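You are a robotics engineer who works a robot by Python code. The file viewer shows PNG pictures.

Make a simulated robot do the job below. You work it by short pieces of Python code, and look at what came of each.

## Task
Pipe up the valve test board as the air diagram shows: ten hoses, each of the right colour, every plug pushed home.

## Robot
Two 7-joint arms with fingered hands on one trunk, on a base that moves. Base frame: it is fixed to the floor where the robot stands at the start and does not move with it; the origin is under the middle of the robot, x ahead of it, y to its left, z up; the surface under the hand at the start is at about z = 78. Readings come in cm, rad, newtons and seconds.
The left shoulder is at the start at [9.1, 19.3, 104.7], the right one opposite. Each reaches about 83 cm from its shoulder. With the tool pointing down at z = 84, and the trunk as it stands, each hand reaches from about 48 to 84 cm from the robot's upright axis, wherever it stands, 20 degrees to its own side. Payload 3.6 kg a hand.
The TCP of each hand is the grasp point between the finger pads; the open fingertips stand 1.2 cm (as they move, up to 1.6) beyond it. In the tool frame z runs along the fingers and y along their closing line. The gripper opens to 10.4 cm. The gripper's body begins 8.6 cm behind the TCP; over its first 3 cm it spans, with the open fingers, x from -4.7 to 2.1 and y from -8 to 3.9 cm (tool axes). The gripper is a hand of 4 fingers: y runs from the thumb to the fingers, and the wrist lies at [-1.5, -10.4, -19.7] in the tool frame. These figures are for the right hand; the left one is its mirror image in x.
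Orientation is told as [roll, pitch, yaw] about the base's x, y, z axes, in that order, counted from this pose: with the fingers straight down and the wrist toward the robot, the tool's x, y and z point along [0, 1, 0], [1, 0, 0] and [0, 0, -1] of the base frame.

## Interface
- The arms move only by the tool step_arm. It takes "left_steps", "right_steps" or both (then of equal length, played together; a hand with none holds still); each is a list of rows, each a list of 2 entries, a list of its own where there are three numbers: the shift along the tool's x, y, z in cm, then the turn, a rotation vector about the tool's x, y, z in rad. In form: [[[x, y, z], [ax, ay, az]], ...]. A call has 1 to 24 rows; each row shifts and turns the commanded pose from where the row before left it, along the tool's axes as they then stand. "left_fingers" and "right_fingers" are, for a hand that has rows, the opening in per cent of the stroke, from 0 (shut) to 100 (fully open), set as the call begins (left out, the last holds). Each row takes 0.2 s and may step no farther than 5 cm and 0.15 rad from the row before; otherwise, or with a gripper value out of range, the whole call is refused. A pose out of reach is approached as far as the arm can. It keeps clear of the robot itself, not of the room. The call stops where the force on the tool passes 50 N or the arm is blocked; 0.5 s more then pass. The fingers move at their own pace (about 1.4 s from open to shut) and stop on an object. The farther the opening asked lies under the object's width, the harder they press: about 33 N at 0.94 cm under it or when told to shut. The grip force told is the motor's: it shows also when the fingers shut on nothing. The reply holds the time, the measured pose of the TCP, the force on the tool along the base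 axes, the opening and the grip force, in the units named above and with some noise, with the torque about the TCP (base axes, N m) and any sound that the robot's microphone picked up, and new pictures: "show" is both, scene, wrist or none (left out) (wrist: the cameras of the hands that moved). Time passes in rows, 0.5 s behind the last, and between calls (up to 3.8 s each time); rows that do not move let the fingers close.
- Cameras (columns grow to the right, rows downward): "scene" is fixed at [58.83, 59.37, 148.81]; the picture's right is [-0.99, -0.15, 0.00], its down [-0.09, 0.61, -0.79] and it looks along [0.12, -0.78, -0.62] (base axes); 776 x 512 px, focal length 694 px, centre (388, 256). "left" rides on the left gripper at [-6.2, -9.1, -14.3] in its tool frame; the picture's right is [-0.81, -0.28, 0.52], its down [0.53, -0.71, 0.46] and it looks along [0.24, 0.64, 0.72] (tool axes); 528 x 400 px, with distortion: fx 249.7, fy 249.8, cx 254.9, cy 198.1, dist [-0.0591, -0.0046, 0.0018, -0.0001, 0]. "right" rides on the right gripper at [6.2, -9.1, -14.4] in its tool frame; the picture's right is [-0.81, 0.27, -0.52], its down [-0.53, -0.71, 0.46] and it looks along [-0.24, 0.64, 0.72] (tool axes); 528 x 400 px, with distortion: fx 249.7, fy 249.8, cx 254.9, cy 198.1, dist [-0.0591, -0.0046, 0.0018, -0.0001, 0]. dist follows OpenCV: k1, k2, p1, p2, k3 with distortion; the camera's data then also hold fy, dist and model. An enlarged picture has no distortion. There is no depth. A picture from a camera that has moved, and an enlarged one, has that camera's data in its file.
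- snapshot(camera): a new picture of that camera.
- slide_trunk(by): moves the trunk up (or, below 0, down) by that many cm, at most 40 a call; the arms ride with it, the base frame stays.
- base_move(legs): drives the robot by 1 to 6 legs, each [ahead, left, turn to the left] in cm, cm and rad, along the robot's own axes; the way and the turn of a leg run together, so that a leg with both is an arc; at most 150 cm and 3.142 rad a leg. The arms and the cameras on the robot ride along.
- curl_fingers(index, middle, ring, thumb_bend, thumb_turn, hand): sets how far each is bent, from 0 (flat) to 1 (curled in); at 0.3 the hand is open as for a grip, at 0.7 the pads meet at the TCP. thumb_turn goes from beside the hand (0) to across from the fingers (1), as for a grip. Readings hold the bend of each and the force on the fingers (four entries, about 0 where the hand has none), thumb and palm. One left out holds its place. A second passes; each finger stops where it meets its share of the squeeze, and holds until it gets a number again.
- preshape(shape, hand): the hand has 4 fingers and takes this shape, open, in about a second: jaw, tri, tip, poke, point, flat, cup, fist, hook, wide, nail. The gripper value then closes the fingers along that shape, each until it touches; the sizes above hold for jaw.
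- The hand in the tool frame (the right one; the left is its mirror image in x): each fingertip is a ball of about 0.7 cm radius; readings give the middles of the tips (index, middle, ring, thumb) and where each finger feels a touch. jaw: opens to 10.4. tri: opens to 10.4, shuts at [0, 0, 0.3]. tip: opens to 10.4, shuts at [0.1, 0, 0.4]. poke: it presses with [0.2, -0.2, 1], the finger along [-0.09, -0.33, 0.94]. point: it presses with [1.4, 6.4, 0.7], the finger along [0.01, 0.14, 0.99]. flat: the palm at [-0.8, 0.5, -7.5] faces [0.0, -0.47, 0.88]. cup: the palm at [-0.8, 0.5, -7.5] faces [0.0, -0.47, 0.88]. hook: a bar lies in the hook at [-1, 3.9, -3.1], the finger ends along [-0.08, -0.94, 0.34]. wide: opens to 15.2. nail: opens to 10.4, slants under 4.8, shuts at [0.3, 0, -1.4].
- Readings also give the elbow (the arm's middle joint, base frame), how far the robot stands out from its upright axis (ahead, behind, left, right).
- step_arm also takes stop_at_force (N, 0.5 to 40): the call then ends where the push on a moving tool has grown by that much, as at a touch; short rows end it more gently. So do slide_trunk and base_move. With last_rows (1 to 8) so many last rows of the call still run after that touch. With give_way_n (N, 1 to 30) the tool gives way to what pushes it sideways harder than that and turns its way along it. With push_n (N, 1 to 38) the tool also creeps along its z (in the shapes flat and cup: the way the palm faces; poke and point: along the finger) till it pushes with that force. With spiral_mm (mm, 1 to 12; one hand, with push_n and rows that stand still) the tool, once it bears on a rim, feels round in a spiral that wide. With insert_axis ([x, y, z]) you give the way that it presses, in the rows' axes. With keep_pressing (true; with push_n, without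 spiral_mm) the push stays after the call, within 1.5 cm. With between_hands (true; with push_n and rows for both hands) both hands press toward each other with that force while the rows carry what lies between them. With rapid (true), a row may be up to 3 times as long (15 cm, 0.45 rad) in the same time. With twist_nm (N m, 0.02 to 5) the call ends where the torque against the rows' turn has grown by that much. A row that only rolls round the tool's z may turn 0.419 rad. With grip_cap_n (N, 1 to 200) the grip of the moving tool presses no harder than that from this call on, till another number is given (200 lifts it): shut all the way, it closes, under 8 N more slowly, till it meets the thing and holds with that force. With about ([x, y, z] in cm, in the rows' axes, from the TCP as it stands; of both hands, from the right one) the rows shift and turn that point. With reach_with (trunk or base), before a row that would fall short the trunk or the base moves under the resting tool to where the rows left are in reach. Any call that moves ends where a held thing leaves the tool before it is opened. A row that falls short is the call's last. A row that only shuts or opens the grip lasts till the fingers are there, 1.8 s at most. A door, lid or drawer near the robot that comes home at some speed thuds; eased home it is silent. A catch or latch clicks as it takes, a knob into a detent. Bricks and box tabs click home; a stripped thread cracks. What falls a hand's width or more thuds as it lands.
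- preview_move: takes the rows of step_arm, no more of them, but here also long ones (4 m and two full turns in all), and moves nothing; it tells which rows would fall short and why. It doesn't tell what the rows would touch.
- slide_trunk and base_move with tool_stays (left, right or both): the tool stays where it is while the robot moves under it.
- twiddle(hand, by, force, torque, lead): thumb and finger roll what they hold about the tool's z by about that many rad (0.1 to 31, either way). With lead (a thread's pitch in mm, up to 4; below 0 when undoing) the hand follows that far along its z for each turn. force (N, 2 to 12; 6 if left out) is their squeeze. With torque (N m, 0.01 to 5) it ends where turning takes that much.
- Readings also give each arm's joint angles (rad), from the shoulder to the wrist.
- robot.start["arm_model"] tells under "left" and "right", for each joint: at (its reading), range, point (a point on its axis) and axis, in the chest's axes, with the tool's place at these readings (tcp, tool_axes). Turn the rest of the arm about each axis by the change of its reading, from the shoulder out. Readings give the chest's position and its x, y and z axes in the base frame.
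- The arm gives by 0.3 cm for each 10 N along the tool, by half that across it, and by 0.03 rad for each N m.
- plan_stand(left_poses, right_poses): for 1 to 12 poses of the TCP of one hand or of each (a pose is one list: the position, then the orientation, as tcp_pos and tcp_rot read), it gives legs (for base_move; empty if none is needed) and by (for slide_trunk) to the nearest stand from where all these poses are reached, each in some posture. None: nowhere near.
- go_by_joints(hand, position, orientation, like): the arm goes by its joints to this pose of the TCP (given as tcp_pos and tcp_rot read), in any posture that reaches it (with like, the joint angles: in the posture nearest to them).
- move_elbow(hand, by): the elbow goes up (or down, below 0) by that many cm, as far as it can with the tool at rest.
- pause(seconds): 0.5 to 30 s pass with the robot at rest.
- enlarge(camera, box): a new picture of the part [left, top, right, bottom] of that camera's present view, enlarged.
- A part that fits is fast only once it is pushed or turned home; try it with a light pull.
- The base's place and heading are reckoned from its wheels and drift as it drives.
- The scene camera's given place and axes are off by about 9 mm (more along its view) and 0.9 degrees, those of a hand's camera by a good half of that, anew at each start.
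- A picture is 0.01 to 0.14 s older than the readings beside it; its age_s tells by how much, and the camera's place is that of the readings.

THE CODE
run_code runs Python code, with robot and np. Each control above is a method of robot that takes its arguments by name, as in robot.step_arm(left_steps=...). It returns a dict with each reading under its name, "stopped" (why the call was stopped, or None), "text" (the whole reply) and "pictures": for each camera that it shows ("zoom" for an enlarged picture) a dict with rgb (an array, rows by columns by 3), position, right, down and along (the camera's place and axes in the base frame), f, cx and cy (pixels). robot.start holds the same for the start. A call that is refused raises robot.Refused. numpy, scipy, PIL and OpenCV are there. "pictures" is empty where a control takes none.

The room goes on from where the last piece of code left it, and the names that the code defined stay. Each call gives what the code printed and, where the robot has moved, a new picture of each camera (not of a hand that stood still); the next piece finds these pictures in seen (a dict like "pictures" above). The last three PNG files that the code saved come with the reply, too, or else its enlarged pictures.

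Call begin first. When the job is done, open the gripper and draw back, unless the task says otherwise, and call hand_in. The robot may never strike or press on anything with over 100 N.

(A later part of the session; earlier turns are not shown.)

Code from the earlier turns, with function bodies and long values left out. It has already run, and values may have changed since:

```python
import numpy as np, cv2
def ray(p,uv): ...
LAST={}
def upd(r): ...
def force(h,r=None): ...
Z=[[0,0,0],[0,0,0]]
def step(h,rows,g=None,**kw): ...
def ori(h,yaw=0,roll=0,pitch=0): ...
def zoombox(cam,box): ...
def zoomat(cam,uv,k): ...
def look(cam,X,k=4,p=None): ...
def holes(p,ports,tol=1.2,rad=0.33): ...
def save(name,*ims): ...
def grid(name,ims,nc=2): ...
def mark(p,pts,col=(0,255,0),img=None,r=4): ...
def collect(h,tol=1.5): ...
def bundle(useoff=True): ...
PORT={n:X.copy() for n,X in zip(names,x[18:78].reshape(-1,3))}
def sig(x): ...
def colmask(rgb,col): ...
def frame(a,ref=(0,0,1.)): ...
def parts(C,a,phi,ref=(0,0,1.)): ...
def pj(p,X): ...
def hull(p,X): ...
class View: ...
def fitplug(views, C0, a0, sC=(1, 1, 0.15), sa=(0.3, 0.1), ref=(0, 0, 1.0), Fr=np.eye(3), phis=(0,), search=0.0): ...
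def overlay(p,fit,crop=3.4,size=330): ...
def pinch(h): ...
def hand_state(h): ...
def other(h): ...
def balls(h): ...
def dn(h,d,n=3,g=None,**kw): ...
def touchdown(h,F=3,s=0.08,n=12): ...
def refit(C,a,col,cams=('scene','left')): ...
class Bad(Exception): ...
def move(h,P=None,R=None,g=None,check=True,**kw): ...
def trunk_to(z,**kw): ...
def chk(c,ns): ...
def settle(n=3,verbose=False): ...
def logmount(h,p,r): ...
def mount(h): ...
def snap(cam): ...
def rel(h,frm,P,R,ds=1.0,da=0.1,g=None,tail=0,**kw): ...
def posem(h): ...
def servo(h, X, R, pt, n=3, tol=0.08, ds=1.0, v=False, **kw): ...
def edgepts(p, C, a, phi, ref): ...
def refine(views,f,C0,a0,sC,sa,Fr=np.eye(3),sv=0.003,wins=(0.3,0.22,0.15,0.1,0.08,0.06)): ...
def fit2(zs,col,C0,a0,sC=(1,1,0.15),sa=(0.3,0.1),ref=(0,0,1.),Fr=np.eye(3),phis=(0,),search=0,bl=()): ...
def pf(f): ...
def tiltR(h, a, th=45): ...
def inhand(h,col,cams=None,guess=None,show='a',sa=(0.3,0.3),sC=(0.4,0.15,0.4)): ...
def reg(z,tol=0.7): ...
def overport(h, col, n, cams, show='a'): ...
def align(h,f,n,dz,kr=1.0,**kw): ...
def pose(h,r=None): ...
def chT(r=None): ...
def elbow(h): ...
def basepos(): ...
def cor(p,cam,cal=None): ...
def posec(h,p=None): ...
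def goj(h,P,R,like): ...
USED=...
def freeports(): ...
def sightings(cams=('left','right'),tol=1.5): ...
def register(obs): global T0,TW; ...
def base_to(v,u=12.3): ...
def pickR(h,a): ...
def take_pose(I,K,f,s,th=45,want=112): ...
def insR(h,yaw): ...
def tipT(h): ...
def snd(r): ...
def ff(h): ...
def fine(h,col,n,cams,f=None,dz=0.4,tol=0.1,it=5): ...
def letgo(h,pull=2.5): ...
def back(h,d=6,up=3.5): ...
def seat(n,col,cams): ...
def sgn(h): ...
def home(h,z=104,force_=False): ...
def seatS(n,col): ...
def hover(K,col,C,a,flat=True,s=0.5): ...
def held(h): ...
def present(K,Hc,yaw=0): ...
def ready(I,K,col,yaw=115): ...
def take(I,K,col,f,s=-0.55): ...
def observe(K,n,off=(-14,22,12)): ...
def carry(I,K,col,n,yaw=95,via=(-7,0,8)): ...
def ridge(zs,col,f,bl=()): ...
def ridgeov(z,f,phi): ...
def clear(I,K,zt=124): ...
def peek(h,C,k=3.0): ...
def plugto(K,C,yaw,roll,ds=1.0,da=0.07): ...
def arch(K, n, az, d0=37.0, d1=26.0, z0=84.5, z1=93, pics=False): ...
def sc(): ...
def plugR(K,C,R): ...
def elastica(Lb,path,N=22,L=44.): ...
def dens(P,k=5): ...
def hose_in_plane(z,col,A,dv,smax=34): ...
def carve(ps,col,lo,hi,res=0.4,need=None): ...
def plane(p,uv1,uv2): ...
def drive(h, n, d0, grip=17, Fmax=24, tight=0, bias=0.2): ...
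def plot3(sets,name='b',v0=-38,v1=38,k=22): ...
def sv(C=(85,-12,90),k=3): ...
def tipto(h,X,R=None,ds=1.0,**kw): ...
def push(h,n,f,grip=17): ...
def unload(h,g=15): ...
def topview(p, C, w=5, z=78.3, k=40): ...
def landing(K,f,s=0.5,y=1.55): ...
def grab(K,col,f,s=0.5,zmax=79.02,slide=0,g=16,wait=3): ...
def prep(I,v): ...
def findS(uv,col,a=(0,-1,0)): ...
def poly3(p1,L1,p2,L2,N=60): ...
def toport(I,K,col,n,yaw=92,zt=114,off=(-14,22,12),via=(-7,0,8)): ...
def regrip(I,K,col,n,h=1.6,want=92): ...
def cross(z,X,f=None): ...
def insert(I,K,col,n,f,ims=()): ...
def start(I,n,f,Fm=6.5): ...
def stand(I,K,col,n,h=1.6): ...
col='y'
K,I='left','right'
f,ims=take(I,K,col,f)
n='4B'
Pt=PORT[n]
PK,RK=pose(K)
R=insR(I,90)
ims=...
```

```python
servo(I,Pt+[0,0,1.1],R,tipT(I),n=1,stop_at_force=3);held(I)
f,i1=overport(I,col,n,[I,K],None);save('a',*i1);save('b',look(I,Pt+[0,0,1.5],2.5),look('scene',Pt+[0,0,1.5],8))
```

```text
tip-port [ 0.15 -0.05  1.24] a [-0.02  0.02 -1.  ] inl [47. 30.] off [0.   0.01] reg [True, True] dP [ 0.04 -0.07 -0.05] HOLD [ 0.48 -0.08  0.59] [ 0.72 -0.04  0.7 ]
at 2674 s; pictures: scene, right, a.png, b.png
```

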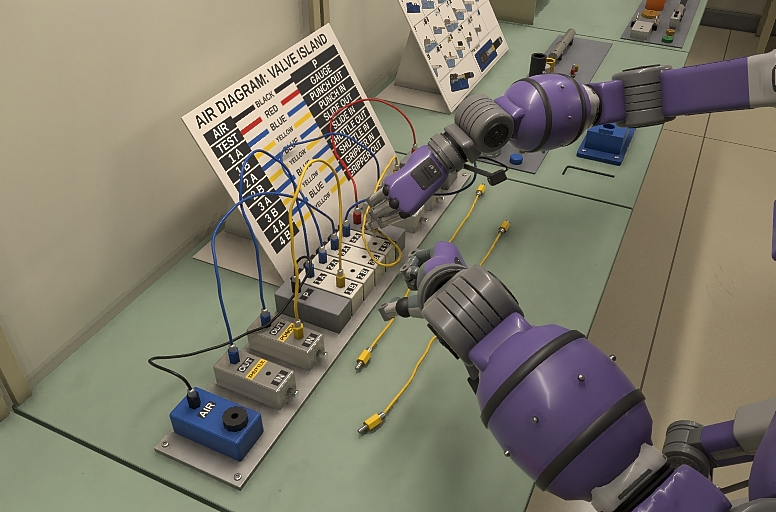

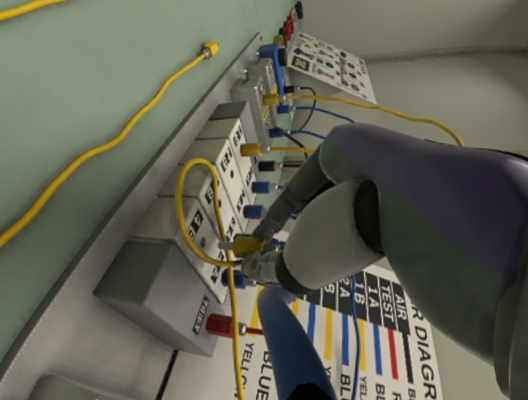

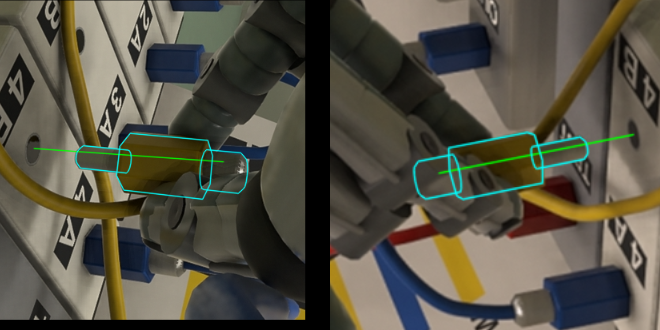

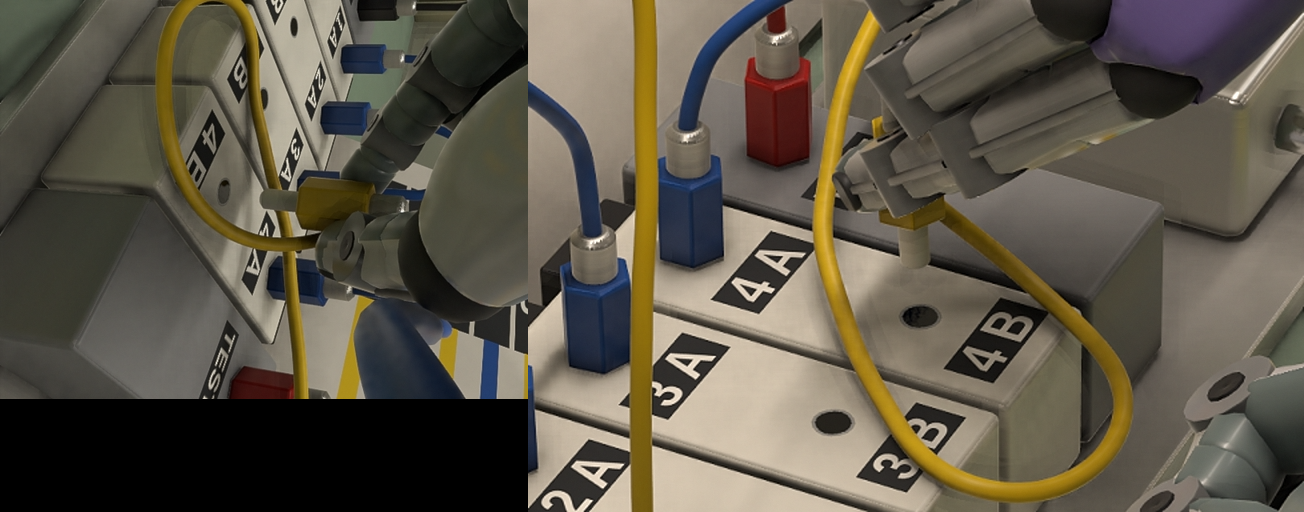

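```python
ims=insert(I,K,col,n,f,i1);save('a',*ims,seatS(n,col))
```

```text
tip-port [ 0.09 -0.14  0.34] a [-0.02  0.02 -1.  ] inl [42. 27.] off [0.   0.01] reg [True, True] dP [-0.01 -0.04 -0.11] HOLD [ 0.46 -0.09  0.58] [ 0.72 -0.04  0.69]
tip-port [ 0.01 -0.04  0.3 ] a [-0.03 -0.03 -1.  ] inl [40. 28.] off [0.   0.06] reg [True, True] dP [ 0.08 -0.14 -0.13] HOLD [ 0.52 -0.08  0.51] [ 0.72 -0.08  0.69]
['-0.30:-0.3(0,-0)', '-0.10:0.3(-0,0)', '0.09:-0.2(-0,-0)', '0.18:2.5(0,-0)', '0.23:3.8(1,0)', '0.25:6.1(1,0)']
tip-port [-0.11  0.17  0.64] a [-0.01 -0.   -1.  ] inl [44. 28.] off [0.   0.03] reg [True, True] dP [ 0.09 -0.13 -0.09] HOLD [ 0.46 -0.12  0.51] [ 0.71 -0.06  0.7 ]
tip-port [-0.01  0.1   0.43] a [-0.    0.01 -1.  ] inl [44. 28.] off [0. 0.] reg [True, True] dP [ 0.08 -0.1  -0.03] HOLD [ 0.46 -0.12  0.53] [ 0.7  -0.05  0.71]
tip-port [0.03 0.03 0.38] a [ 0.01  0.01 -1.  ] inl [44. 27.] off [0.   0.03] reg [True, True] dP [ 0.03 -0.07 -0.09] HOLD [ 0.48 -0.15  0.45] [ 0.69 -0.05  0.72]
enter -0.05:0.7(0,-0) 0.08:-0.2(0,0) 0.31:-0.1(0,-0) 0.29:1.0(0,0) 0.47:2.4(0,0)
drive 0.54:3.7(1,-0) 0.67:4.4(0,1) 0.87:3.2(0,1) 0.96:5.6(0,2) 0.89:7.5(-1,1) 0.93:8.6(0,1) 1.03:10.1(-1,1) 1.05:10.7(-1,1) 1.28:13.0(-1,0) 1.30:13.2(-0,2) 1.28:14.3(-1,2) 1.43:14.8(-1,2) 1.52:15.6(-1,3) 1.36:16.6(-1,3) 1.86:16.0(-1,3)* 1.82:14.5(0,3) 1.86:17.8(-1,3) snap 1 [0.07, 1.13, 0.51] [-0.67, -0.87, 0.23]
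STOP right stopped in row 1 (right hand): the held thing left the tool; the commanded pose is now the measured one
Traceback (most recent call last):
  File "code213", line 1, in <module>
    ims=insert(I,K,col,n,f,i1);save('a',*ims,seatS(n,col))
Bad: move right ended short: stopped in row 1 (right hand): the held thing left the tool; the commanded pose is now the measured one
at 2705 s; pictures: scene, right, 4397_zoom.png, 4400_zoom.png, 4402_zoom.png
```

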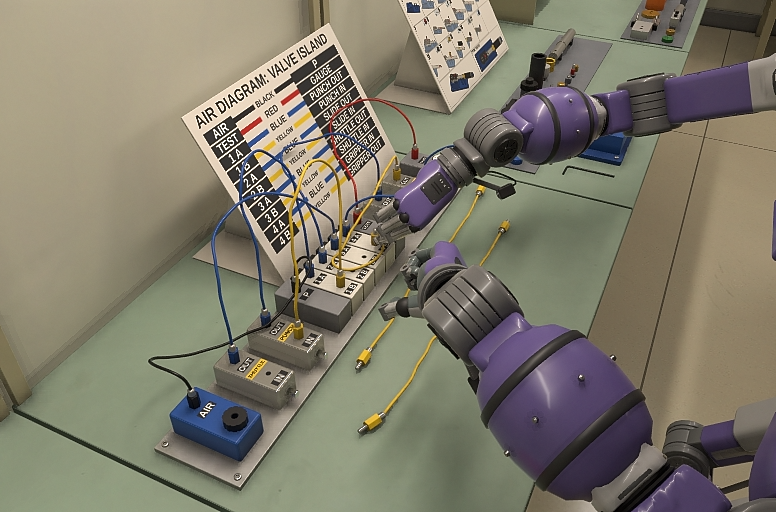

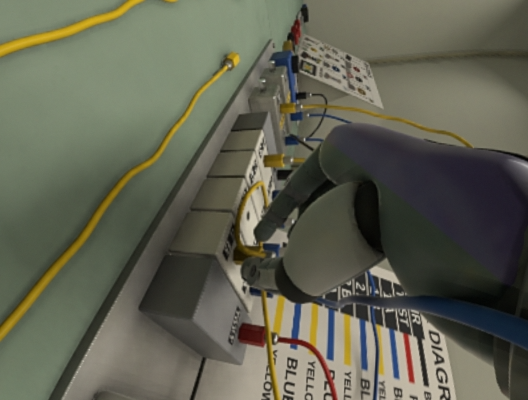

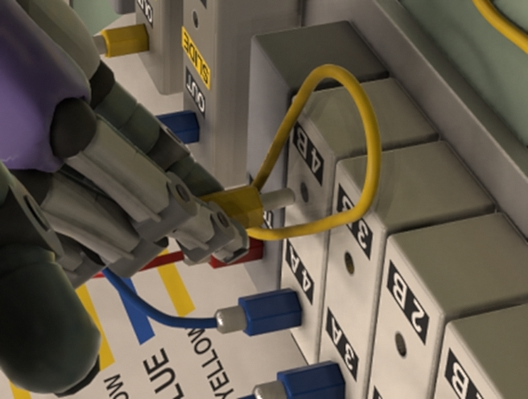

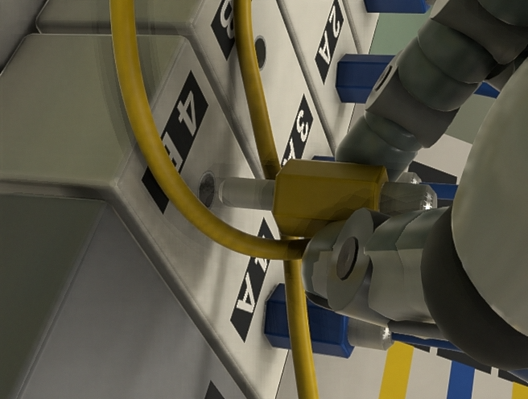

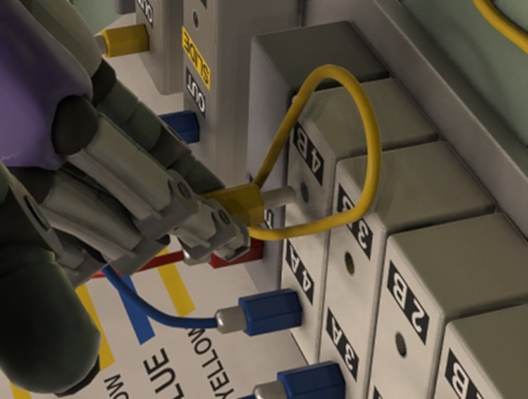

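```python
print(ff(I),force(I),pinch(I)-Pt);step(I,[Z]*2,g=18);back(I);USED[n]=col
g,i3,zs=seat(n,col,[I,K]);save('a',*i3,seatS(n,col));save('b',look('scene',Pt+[0,-3,3],4),look(K,Pt+[0,-3,3],2.5))
```

```text
(0.0, 0.0) [-0.12  0.38 -0.4 ] [-1.37 -0.    2.03]
seat 4B hex centre over the port [-0.01  0.01  0.97] [45. 49.]
seat (scene) 4B [-0.01 -0.    0.95] [29.]
at 2708 s; pictures: scene, right, a.png, b.png
```

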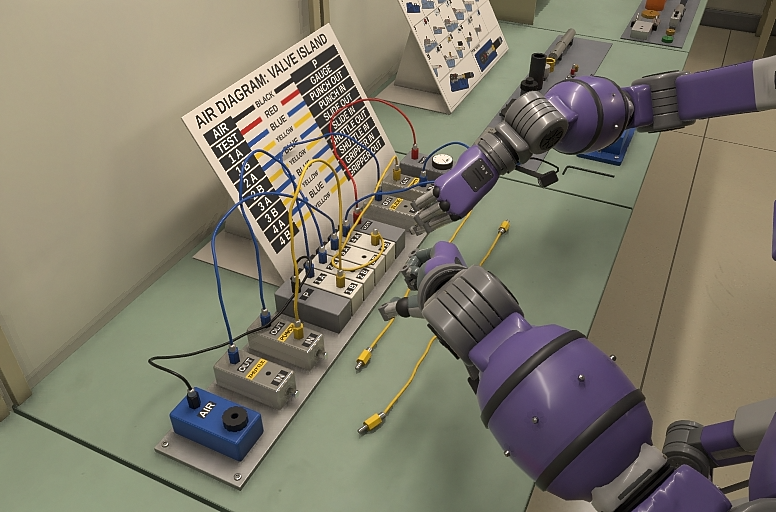

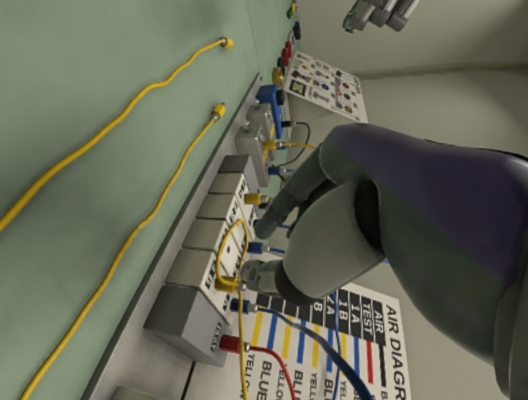

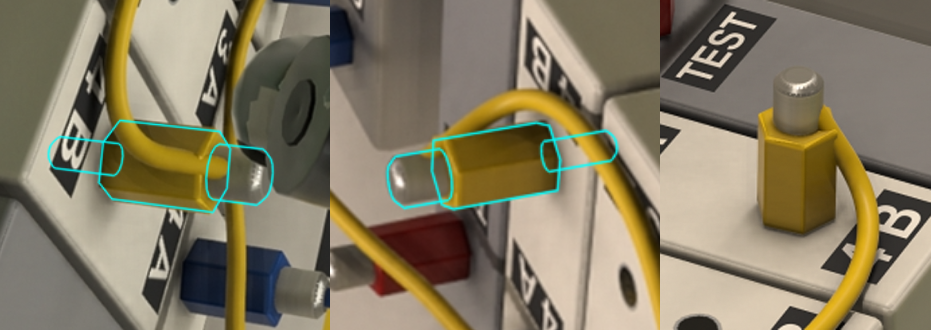

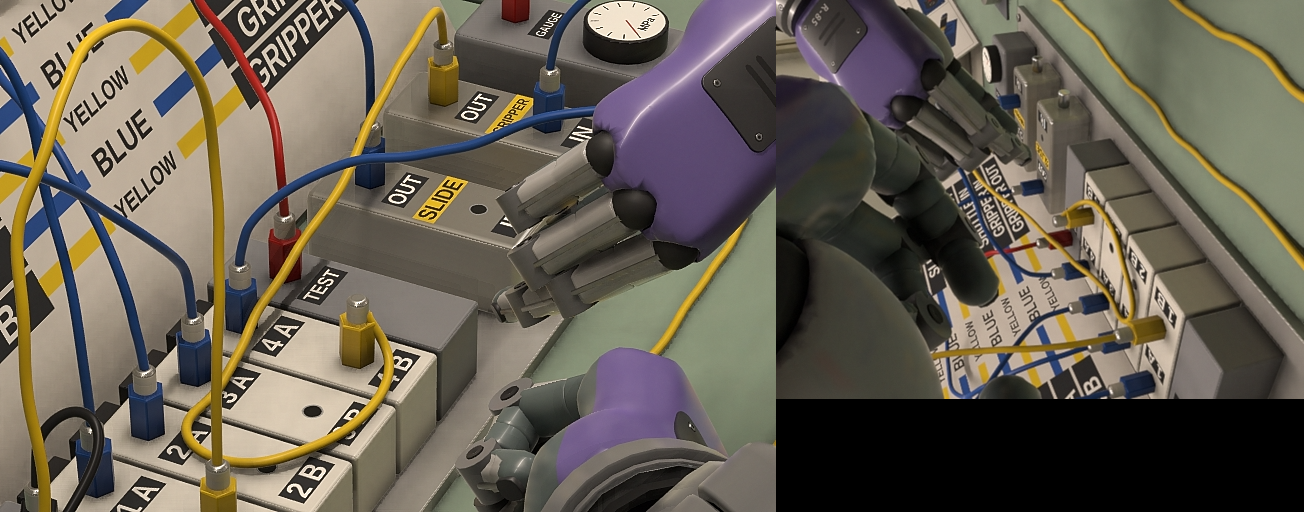

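```python
print(pose('left')[0],pose('right')[0],LAST['chest position'],basepos())
print({n:np.round(X,1).tolist() for n,X in freeports().items()})
S=snap('scene');L=snap('left');Rr_=snap('right')
save('a',S)
save('b',L,Rr_)
save('c',look('scene',np.array([80,-8,85.]),3.0),look('left',np.array([79,0,84.]),2.0))
```

```text
[64.4  16.79 94.61] [70.78 -5.59 88.59] [14.96, -12.71, 115.61] (array([12.42, -7.16]), np.float64(0.012411128629991663))
{'SHUTTLE_IN': [78.3, 25.4, 82.6], '2B': [78.2, 2.3, 82.6], '3B': [78.2, -1.5, 82.6], 'SLIDE_IN': [78.1, -17.1, 82.6]}
at 2708 s; pictures: a.png, b.png, c.png
```

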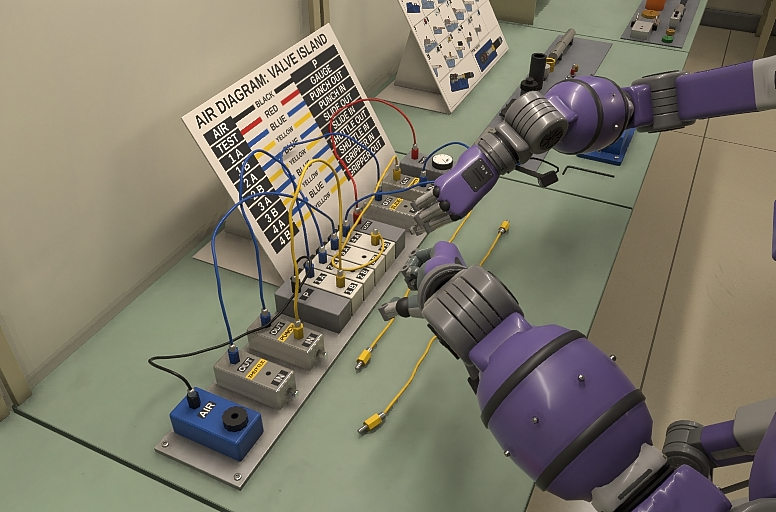

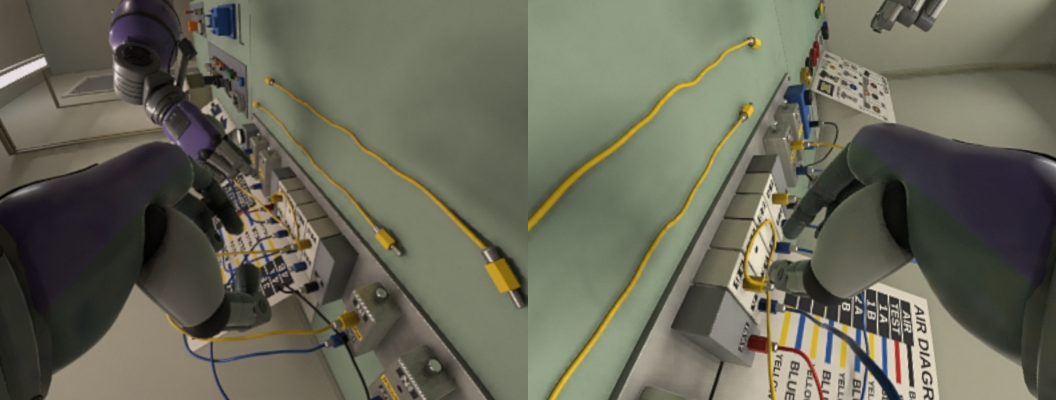

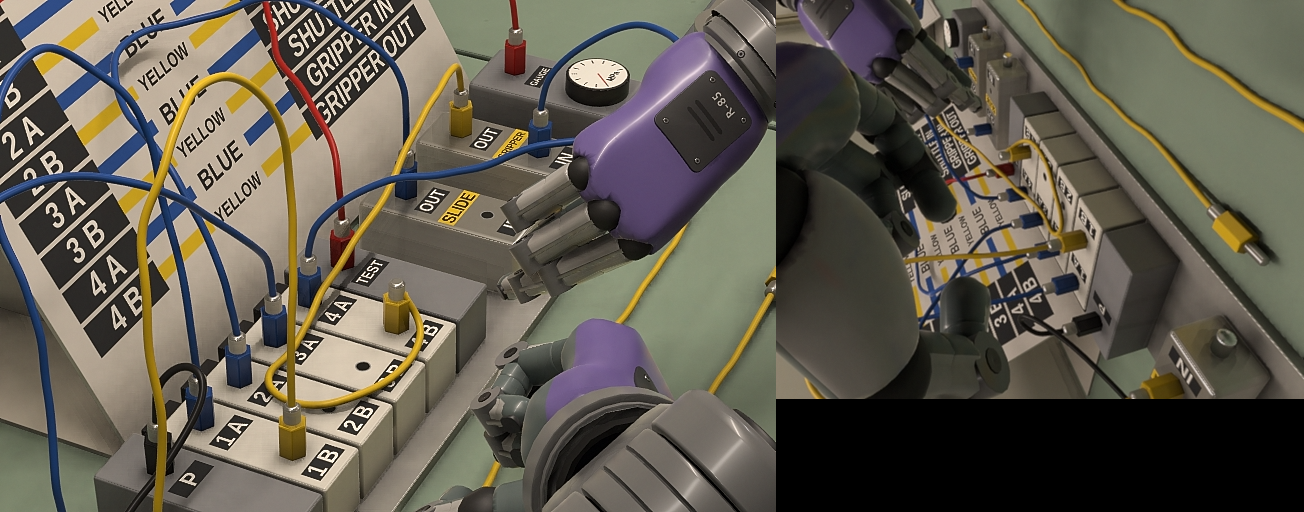

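```python
C=np.array([79,0,83.5])
zs=[look('scene',C,6),look('left',C,4),look('right',C,3)]
ims=[mark(z,[PORT['2B'],PORT['3B']]) for z in zs]
save('a',ims[0]);save('b',ims[1],ims[2])
pts=carve(zs,'y',(72,-12,81),(85,8,90),0.25)
print(len(pts));plot3({'y':pts},'c',-20,12)
```

```text
3523
at 2708 s; pictures: a.png, b.png, c.png
```

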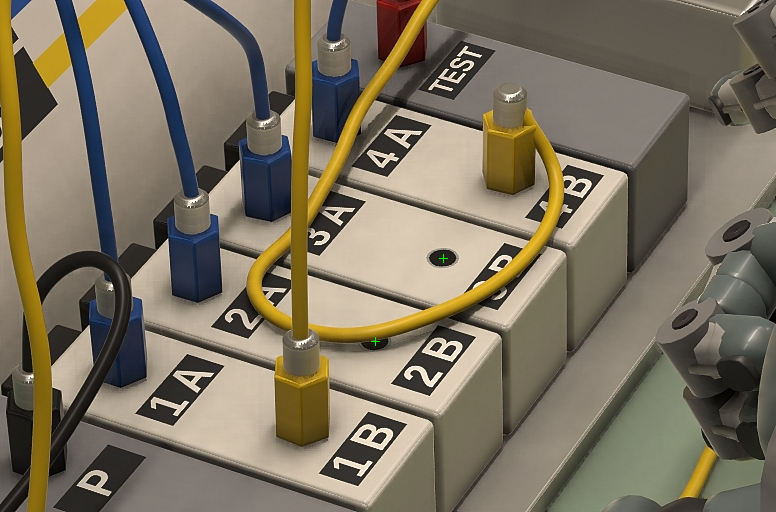

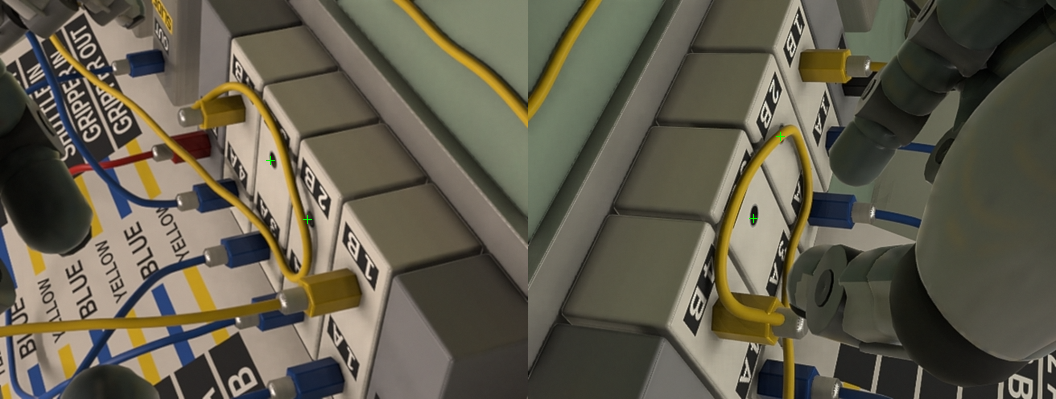

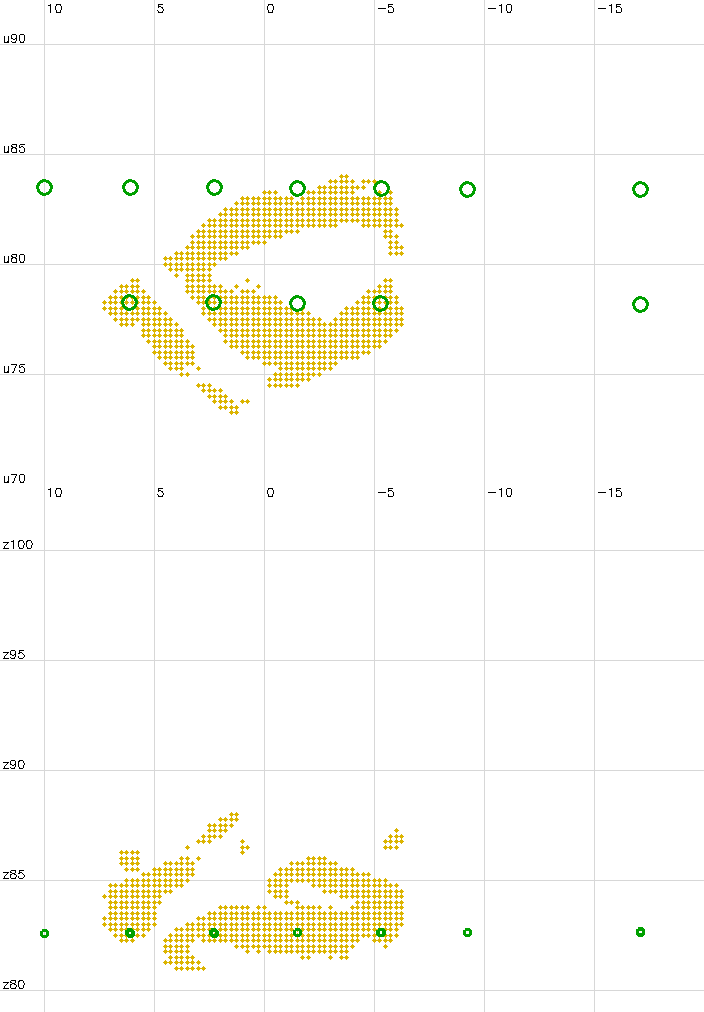

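```python
z=look('scene',np.array([79,1,83.]),6)
im,px=topview(z,np.array([79,0.5,0]),w=6,z=82.87,k=40)
for n in ('2B','3B','1B','4B'): cv2.circle(im,px(PORT[n]),int(.69*40),(0,255,0),1)
for X in ([79.6,0.3],[77.3,2.5]):
    for dv in (-.75,.75): cv2.circle(im,px([X[0],X[1]+dv]),int(.7*40),(255,0,255),1)
h='right'
step(h,[Z]*4,g=0,grip_cap_n=3)
R=ori(h,90,-45,0)
ft=np.array(LAST[h+'_fingertips']);print(ft)
mid=(ft[0]+ft[3])/2
move(h,np.array([76.5,0.3,89])-R@mid,R,ds=1.5)
move(h,np.array([79.6,0.3,85.3])-R@mid,R,ds=1.0,stop_at_force=2)
hand_state(h)
save('a',im,look('scene',np.array([79,1,84.]),6))
save('b',look('left',np.array([79,1,84.]),4),look('right',np.array([79,1,83.]),3))
```

```text
[[ 0.22  0.39  0.47]
 [-0.91 -0.26 -5.28]
 [-2.51 -0.54 -5.99]
 [-0.02 -0.7   0.28]]
right at [76.12  0.42 89.38] err 0.20 0.006 F [-1.19 -0.57  0.3 ] elb [ 46.95 -33.85 100.59] q [ 1.57  0.31 -1.15  1.51  0.79 -0.81 -0.71]
right at [79.53  0.44 85.51] err 0.18 0.004 F [ 0.95 -0.02 -0.3 ] elb [ 47.47 -31.52 100.24] q [ 1.57  0.24 -1.18  1.27  0.87 -0.67 -0.87]
right pinch [79.73  0.28 85.17] w 0.02 gf 3.0 ff [0.0, 0.1, 0.0, 0.0, 0.1, 0.0] F [ 0.95 -0.02 -0.3 ] tips [0.22, 0.39, 0.47] [-0.02, -0.7, 0.28]
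at 2713 s; pictures: scene, right, a.png, b.png
```

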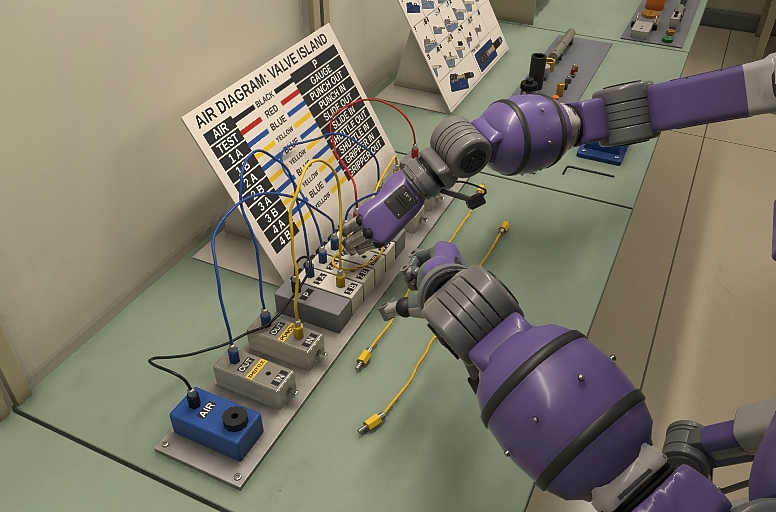

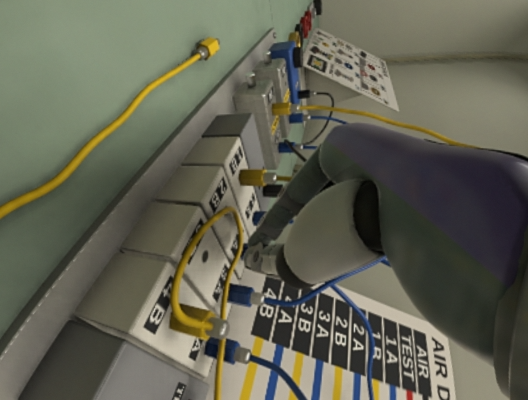

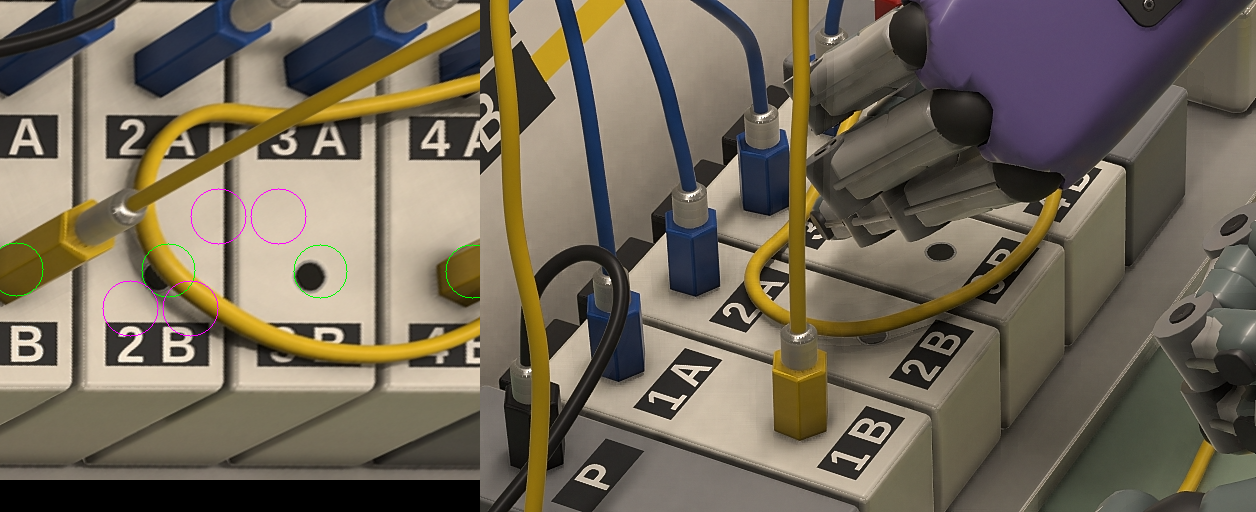

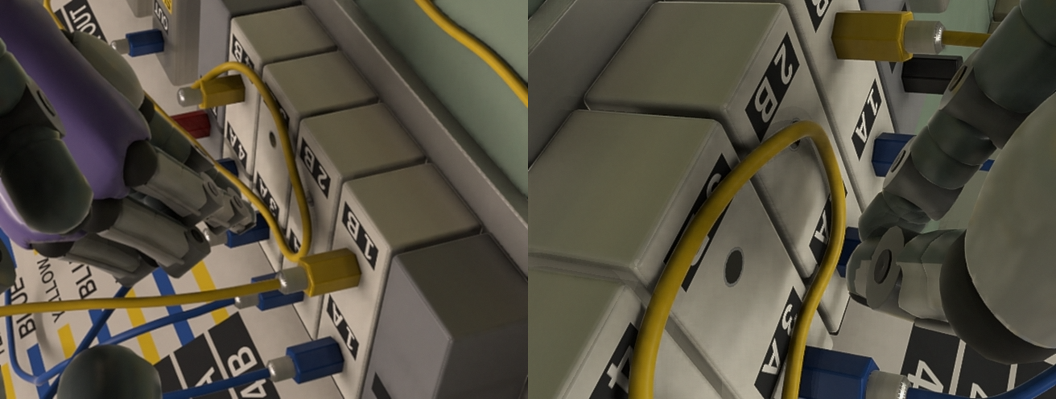

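```python
h='right'
dn(h,(0,0.3,-1.4),1,stop_at_force=2.5)
touchdown(h,2.0,s=0.1);hand_state(h)
dn(h,(0,0,0.15),2);p0=pinch(h)
tgt=np.array([77.3,2.9,p0[2]]);ims=[]
for i in range(6):
    p=pinch(h);d=(tgt-p)/(6-i);d[2]=0
    r=dn(h,d,2,stop_at_force=4);print(pinch(h),force(h),ff(h),r['stopped'])
    if r['stopped']: break
ims=[look('scene',np.array([79,1,84.]),6),look('right',np.array([79,1,83.]),3)]
save('a',*ims)
```

```text
right pinch [79.83  0.55 83.45] w 0.02 gf 3.5 ff [0.0, 0.0, 0.1, 0.1, 0.1, 0.0] F [ 0.08 -0.27  3.29] tips [0.22, 0.39, 0.47] [-0.02, -0.7, 0.28]
[79.36  1.   83.5 ] [-0.25  0.05  0.32] (0.0, 0.1) None
[78.95  1.28 83.33] [0.04 0.41 0.46] (0.0, 0.0) None
[78.66  1.71 83.54] [ 0.22 -0.23 -0.18] (0.0, 0.0) None
[78.06  2.08 83.54] [ 0.44 -0.12 -0.02] (0.1, 0.0) None
[77.83  2.62 83.53] [ 0.02 -0.64 -0.15] (0.1, 0.0) None
[77.03  2.75 83.46] [0.   0.03 0.51] (0.0, 0.0) None
at 2724 s; pictures: scene, right, a.png
```

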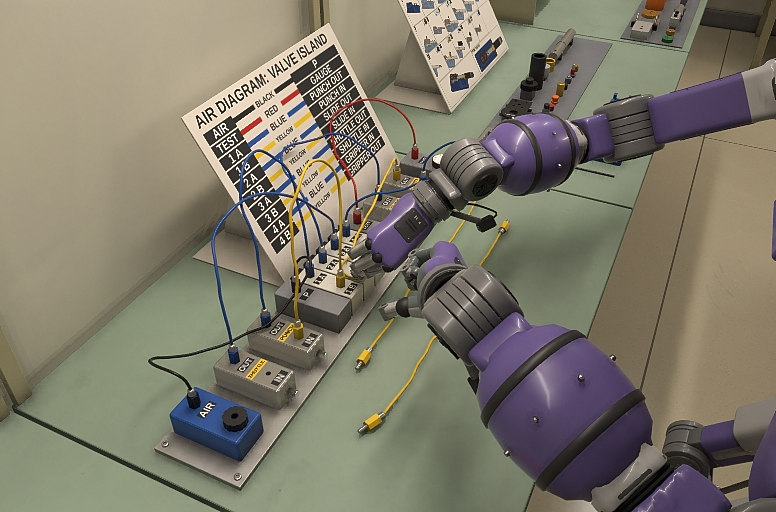

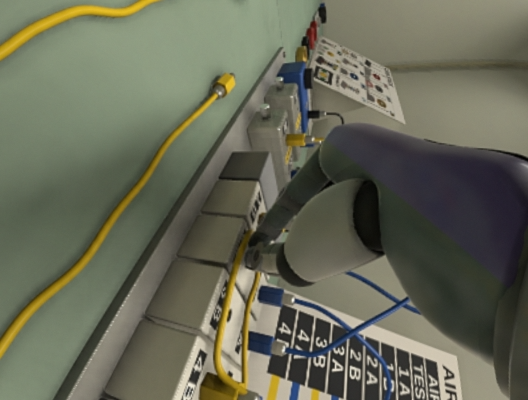

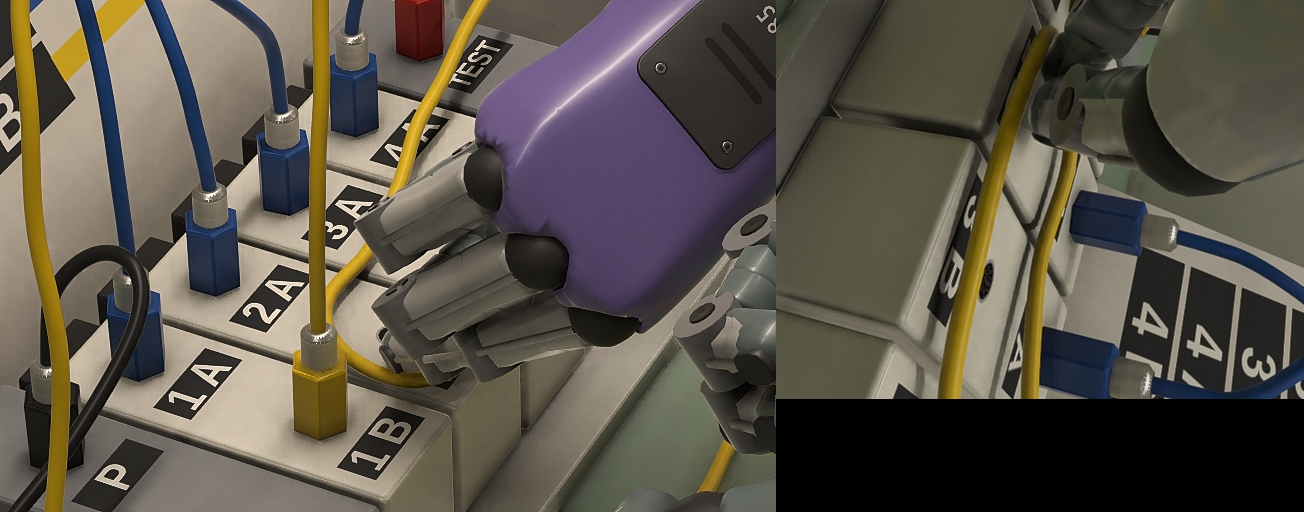

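```python
h='right'
upd(robot.pause(seconds=2))
dn(h,(0.4,-0.4,0.1),1);dn(h,(0,-0.5,2.5),1)
P,R=pose(h);move(h,P+[-4,-4,4],R,ds=1.5)
z=look('scene',np.array([79,1,83.]),6)
im,px=topview(z,np.array([79,0.5,0]),w=6,z=82.87,k=40)
save('a',im,z)
save('b',look('left',np.array([79,1,84.]),4),look('right',np.array([79,1,83.]),3))
```

```text
right at [73.4  -2.02 90.36] err 0.15 0.002 F [-0.57 -0.17  0.5 ] elb [ 45.85 -36.97 100.32] q [ 1.54  0.42 -1.14  1.7   0.76 -0.87 -0.64]
at 2729 s; pictures: scene, right, a.png, b.png
```

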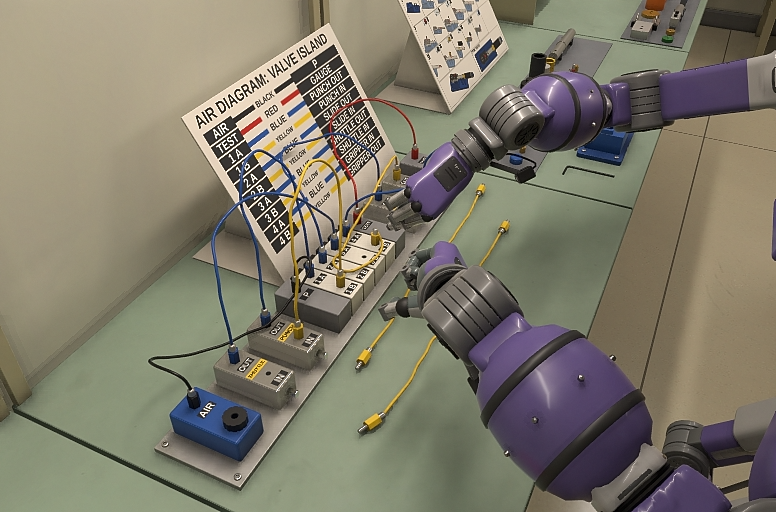

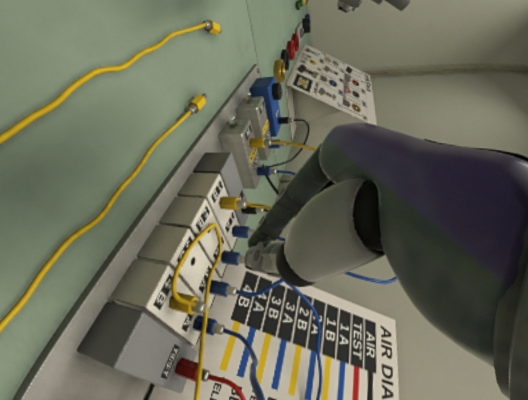

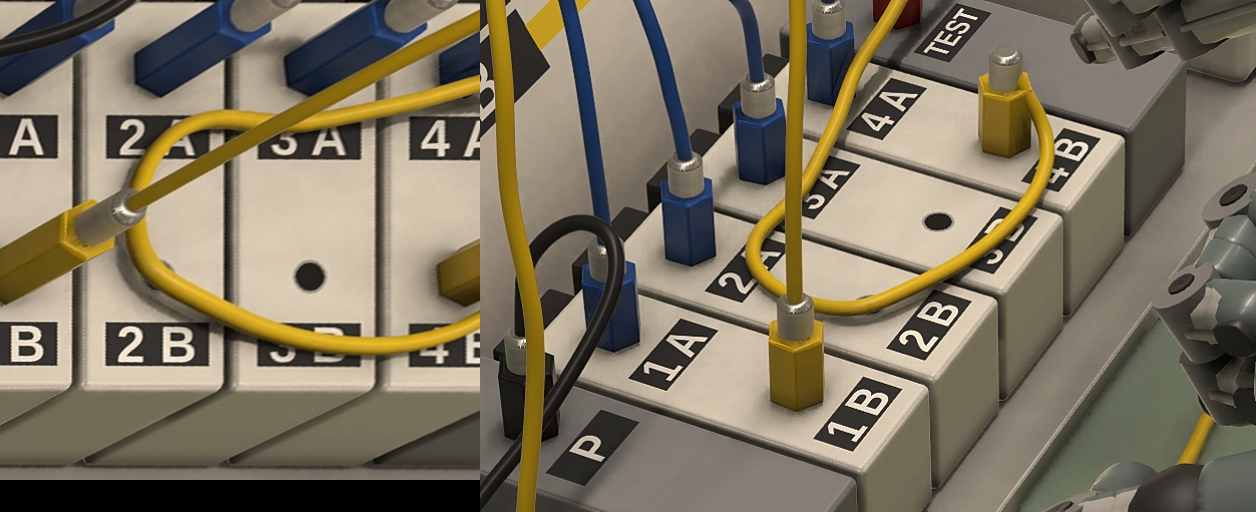

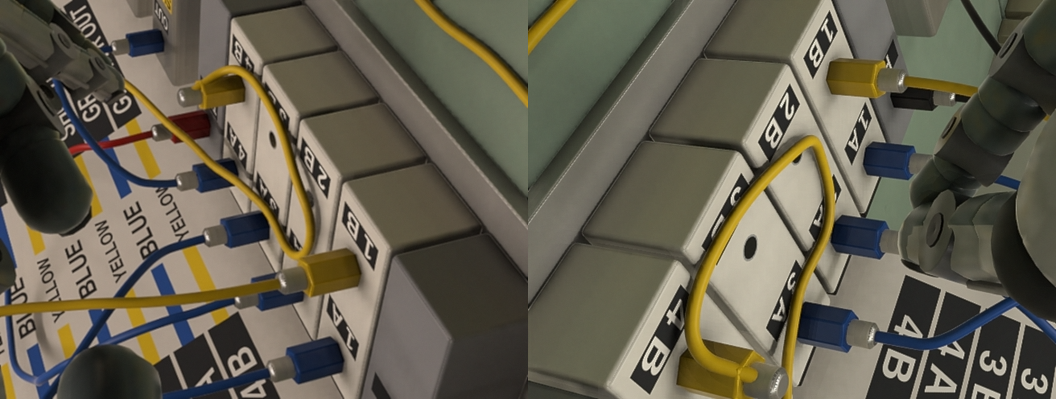

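```python
h='right'
move(h,[68,-8,91],ori(h,80,-50,0),ds=1.5)
C=np.array([81,-5,86.])
zS=look('scene',C,4.5);zR=look('right',C,2.0);zL=look('left',C,3)
def gridded(z,st=50):
    im=z['rgb'].copy()
    for x in range(0,im.shape[1],st):
        for y in range(0,im.shape[0],st): cv2.circle(im,(x,y),1,(0,255,0),-1)
    for x in range(0,im.shape[1],100): cv2.putText(im,str(x),(x+2,10),0,.35,(0,255,0))
    for y in range(100,im.shape[0],100): cv2.putText(im,str(y),(2,y),0,.35,(0,255,0))
    return im
save('a',gridded(zS));save('b',gridded(zR));save('c',gridded(zL))
```

```text
right at [67.98 -7.86 91.05] err 0.15 0.004 F [ 0.12 -0.07 -0.2 ] elb [ 41.94 -42.07  97.96] q [ 1.37  0.58 -1.07  2.07  0.41 -1.06 -0.36]
at 2730 s; pictures: scene, right, a.png, b.png, c.png
```

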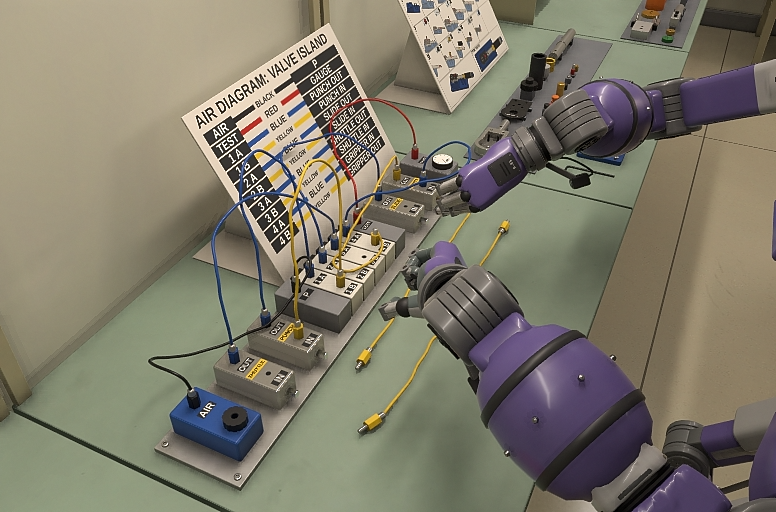

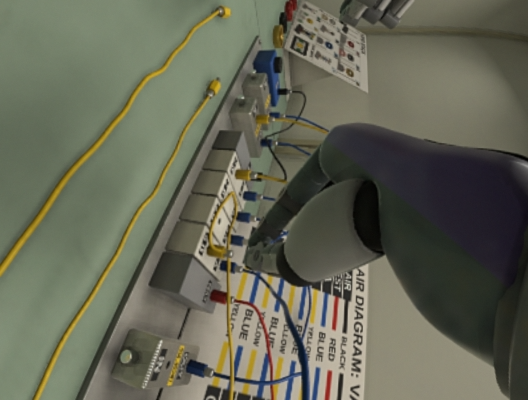

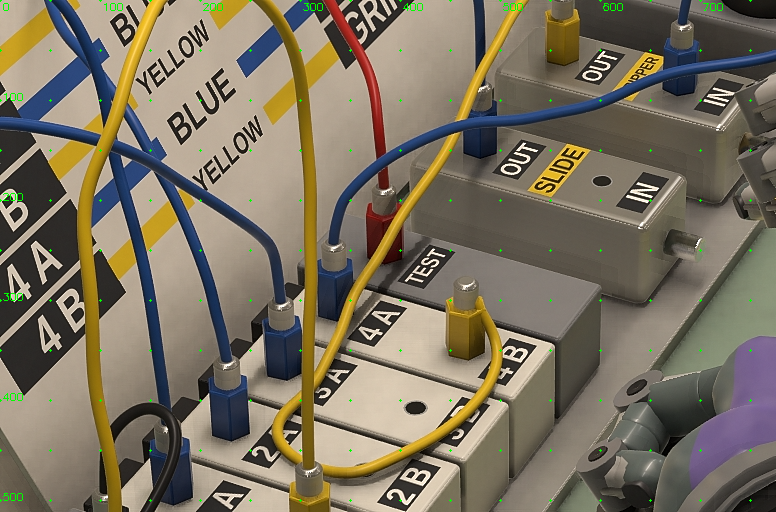

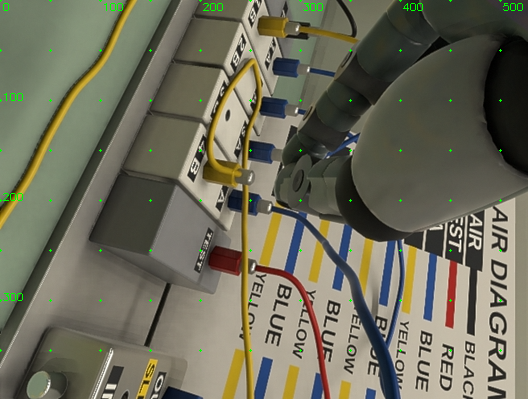

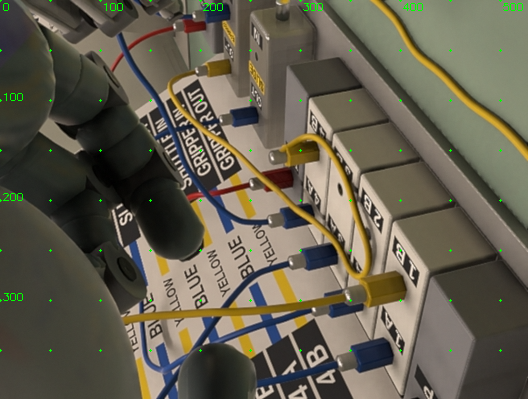

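```python
def onpoly(p1,uv,p2,L2,zr=(82,100)):
    o,v=ray(p1,uv);zs_=np.arange(zr[0],zr[1],0.02);X=o+np.outer((zs_-o[2])/v[2],v);q=pj(p2,X);L=np.array(L2,float)
    d=np.full(len(q),1e9)
    for a,b in zip(L[:-1],L[1:]):
        t=np.clip((q-a)@(b-a)/((b-a)@(b-a)),0,1);d=np.minimum(d,np.linalg.norm(q-a-np.outer(t,b-a),axis=1))
    i=d.argmin();return X[i],d[i]
LS=[(278,430),(300,403),(325,362),(345,315),(370,270),(400,220),(440,165),(465,110),(490,55),(515,10)]
LR=[(255,65),(260,90),(254,115),(247,145),(245,180),(245,230),(246,300),(248,350),(250,398)]
LL=[(362,275),(345,258),(325,232),(300,210),(270,185),(230,148),(190,118),(170,90),(175,77),(195,70)]
for uv in LS:
    a,da=onpoly(zS,uv,zR,LR);b,db=onpoly(zS,uv,zL,LL);print(uv,a,'%.1f'%da,b,'%.1f'%db)
print('front strand')
LS2=[(300,462),(340,473),(390,463),(440,435),(480,400),(497,360),(490,320)]
LR2=[(250,62),(232,80),(216,110),(210,145),(214,165),(232,172)]
LL2=[(365,272),(367,245),(352,200),(338,160),(320,140),(300,137),(287,145)]
for uv in LS2:
    a,da=onpoly(zS,uv,zR,LR2);b,db=onpoly(zS,uv,zL,LL2);print(uv,a,'%.1f'%da,b,'%.1f'%db)
```

```text
(278, 430) [81.57  2.25 83.18] 0.1 [82.11  1.34 82.34] 0.1
(300, 403) [81.52  0.77 83.32] 0.0 [81.88  0.15 82.76] 0.0
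(325, 362) [81.78 -1.55 83.42] 0.1 [82.12 -2.14 82.9 ] 0.0
(345, 315) [82.15 -3.77 83.86] 0.0 [82.5  -4.39 83.34] 0.0
(370, 270) [82.21 -5.82 84.48] 0.1 [82.52 -6.39 84.02] 0.0
(400, 220) [82.16 -8.11 85.24] 0.2 [82.44 -8.65 84.82] 0.1
(440, 165) [ 81.81 -10.68  86.18] 0.0 [ 82.03 -11.11  85.86] 0.0
(465, 110) [ 82.03 -13.2   87.04] 0.2 [ 82.32 -13.78  86.62] 0.0
(490, 55) [ 82.22 -15.72  87.96] 1.3 [ 82.56 -16.42  87.48] 0.0
(515, 10) [ 81.43 -16.22  89.84] 37.6 [ 82.82 -19.15  87.9 ] 0.1
front strand
(300, 462) [80.8   2.19 82.  ] 11.9 [80.32  3.   82.76] 0.0
(340, 473) [78.71  3.14 82.96] 0.6 [78.77  3.04 82.86] 0.0
(390, 463) [77.83  1.21 82.28] 3.6 [77.43  1.94 82.96] 0.0
(440, 435) [76.46  0.1  83.18] 0.0 [76.7  -0.37 82.76] 0.1
(480, 400) [76.13 -2.32 83.1 ] 0.1 [76.34 -2.76 82.72] 0.0
(497, 360) [76.44 -4.33 83.36] 0.1 [76.48 -4.4  83.3 ] 0.1
(490, 320) [77.18 -5.3  84.22] 0.1 [76.97 -4.86 84.58] 0.4
at 2730 s; pictures: none, as the robot has not moved
```

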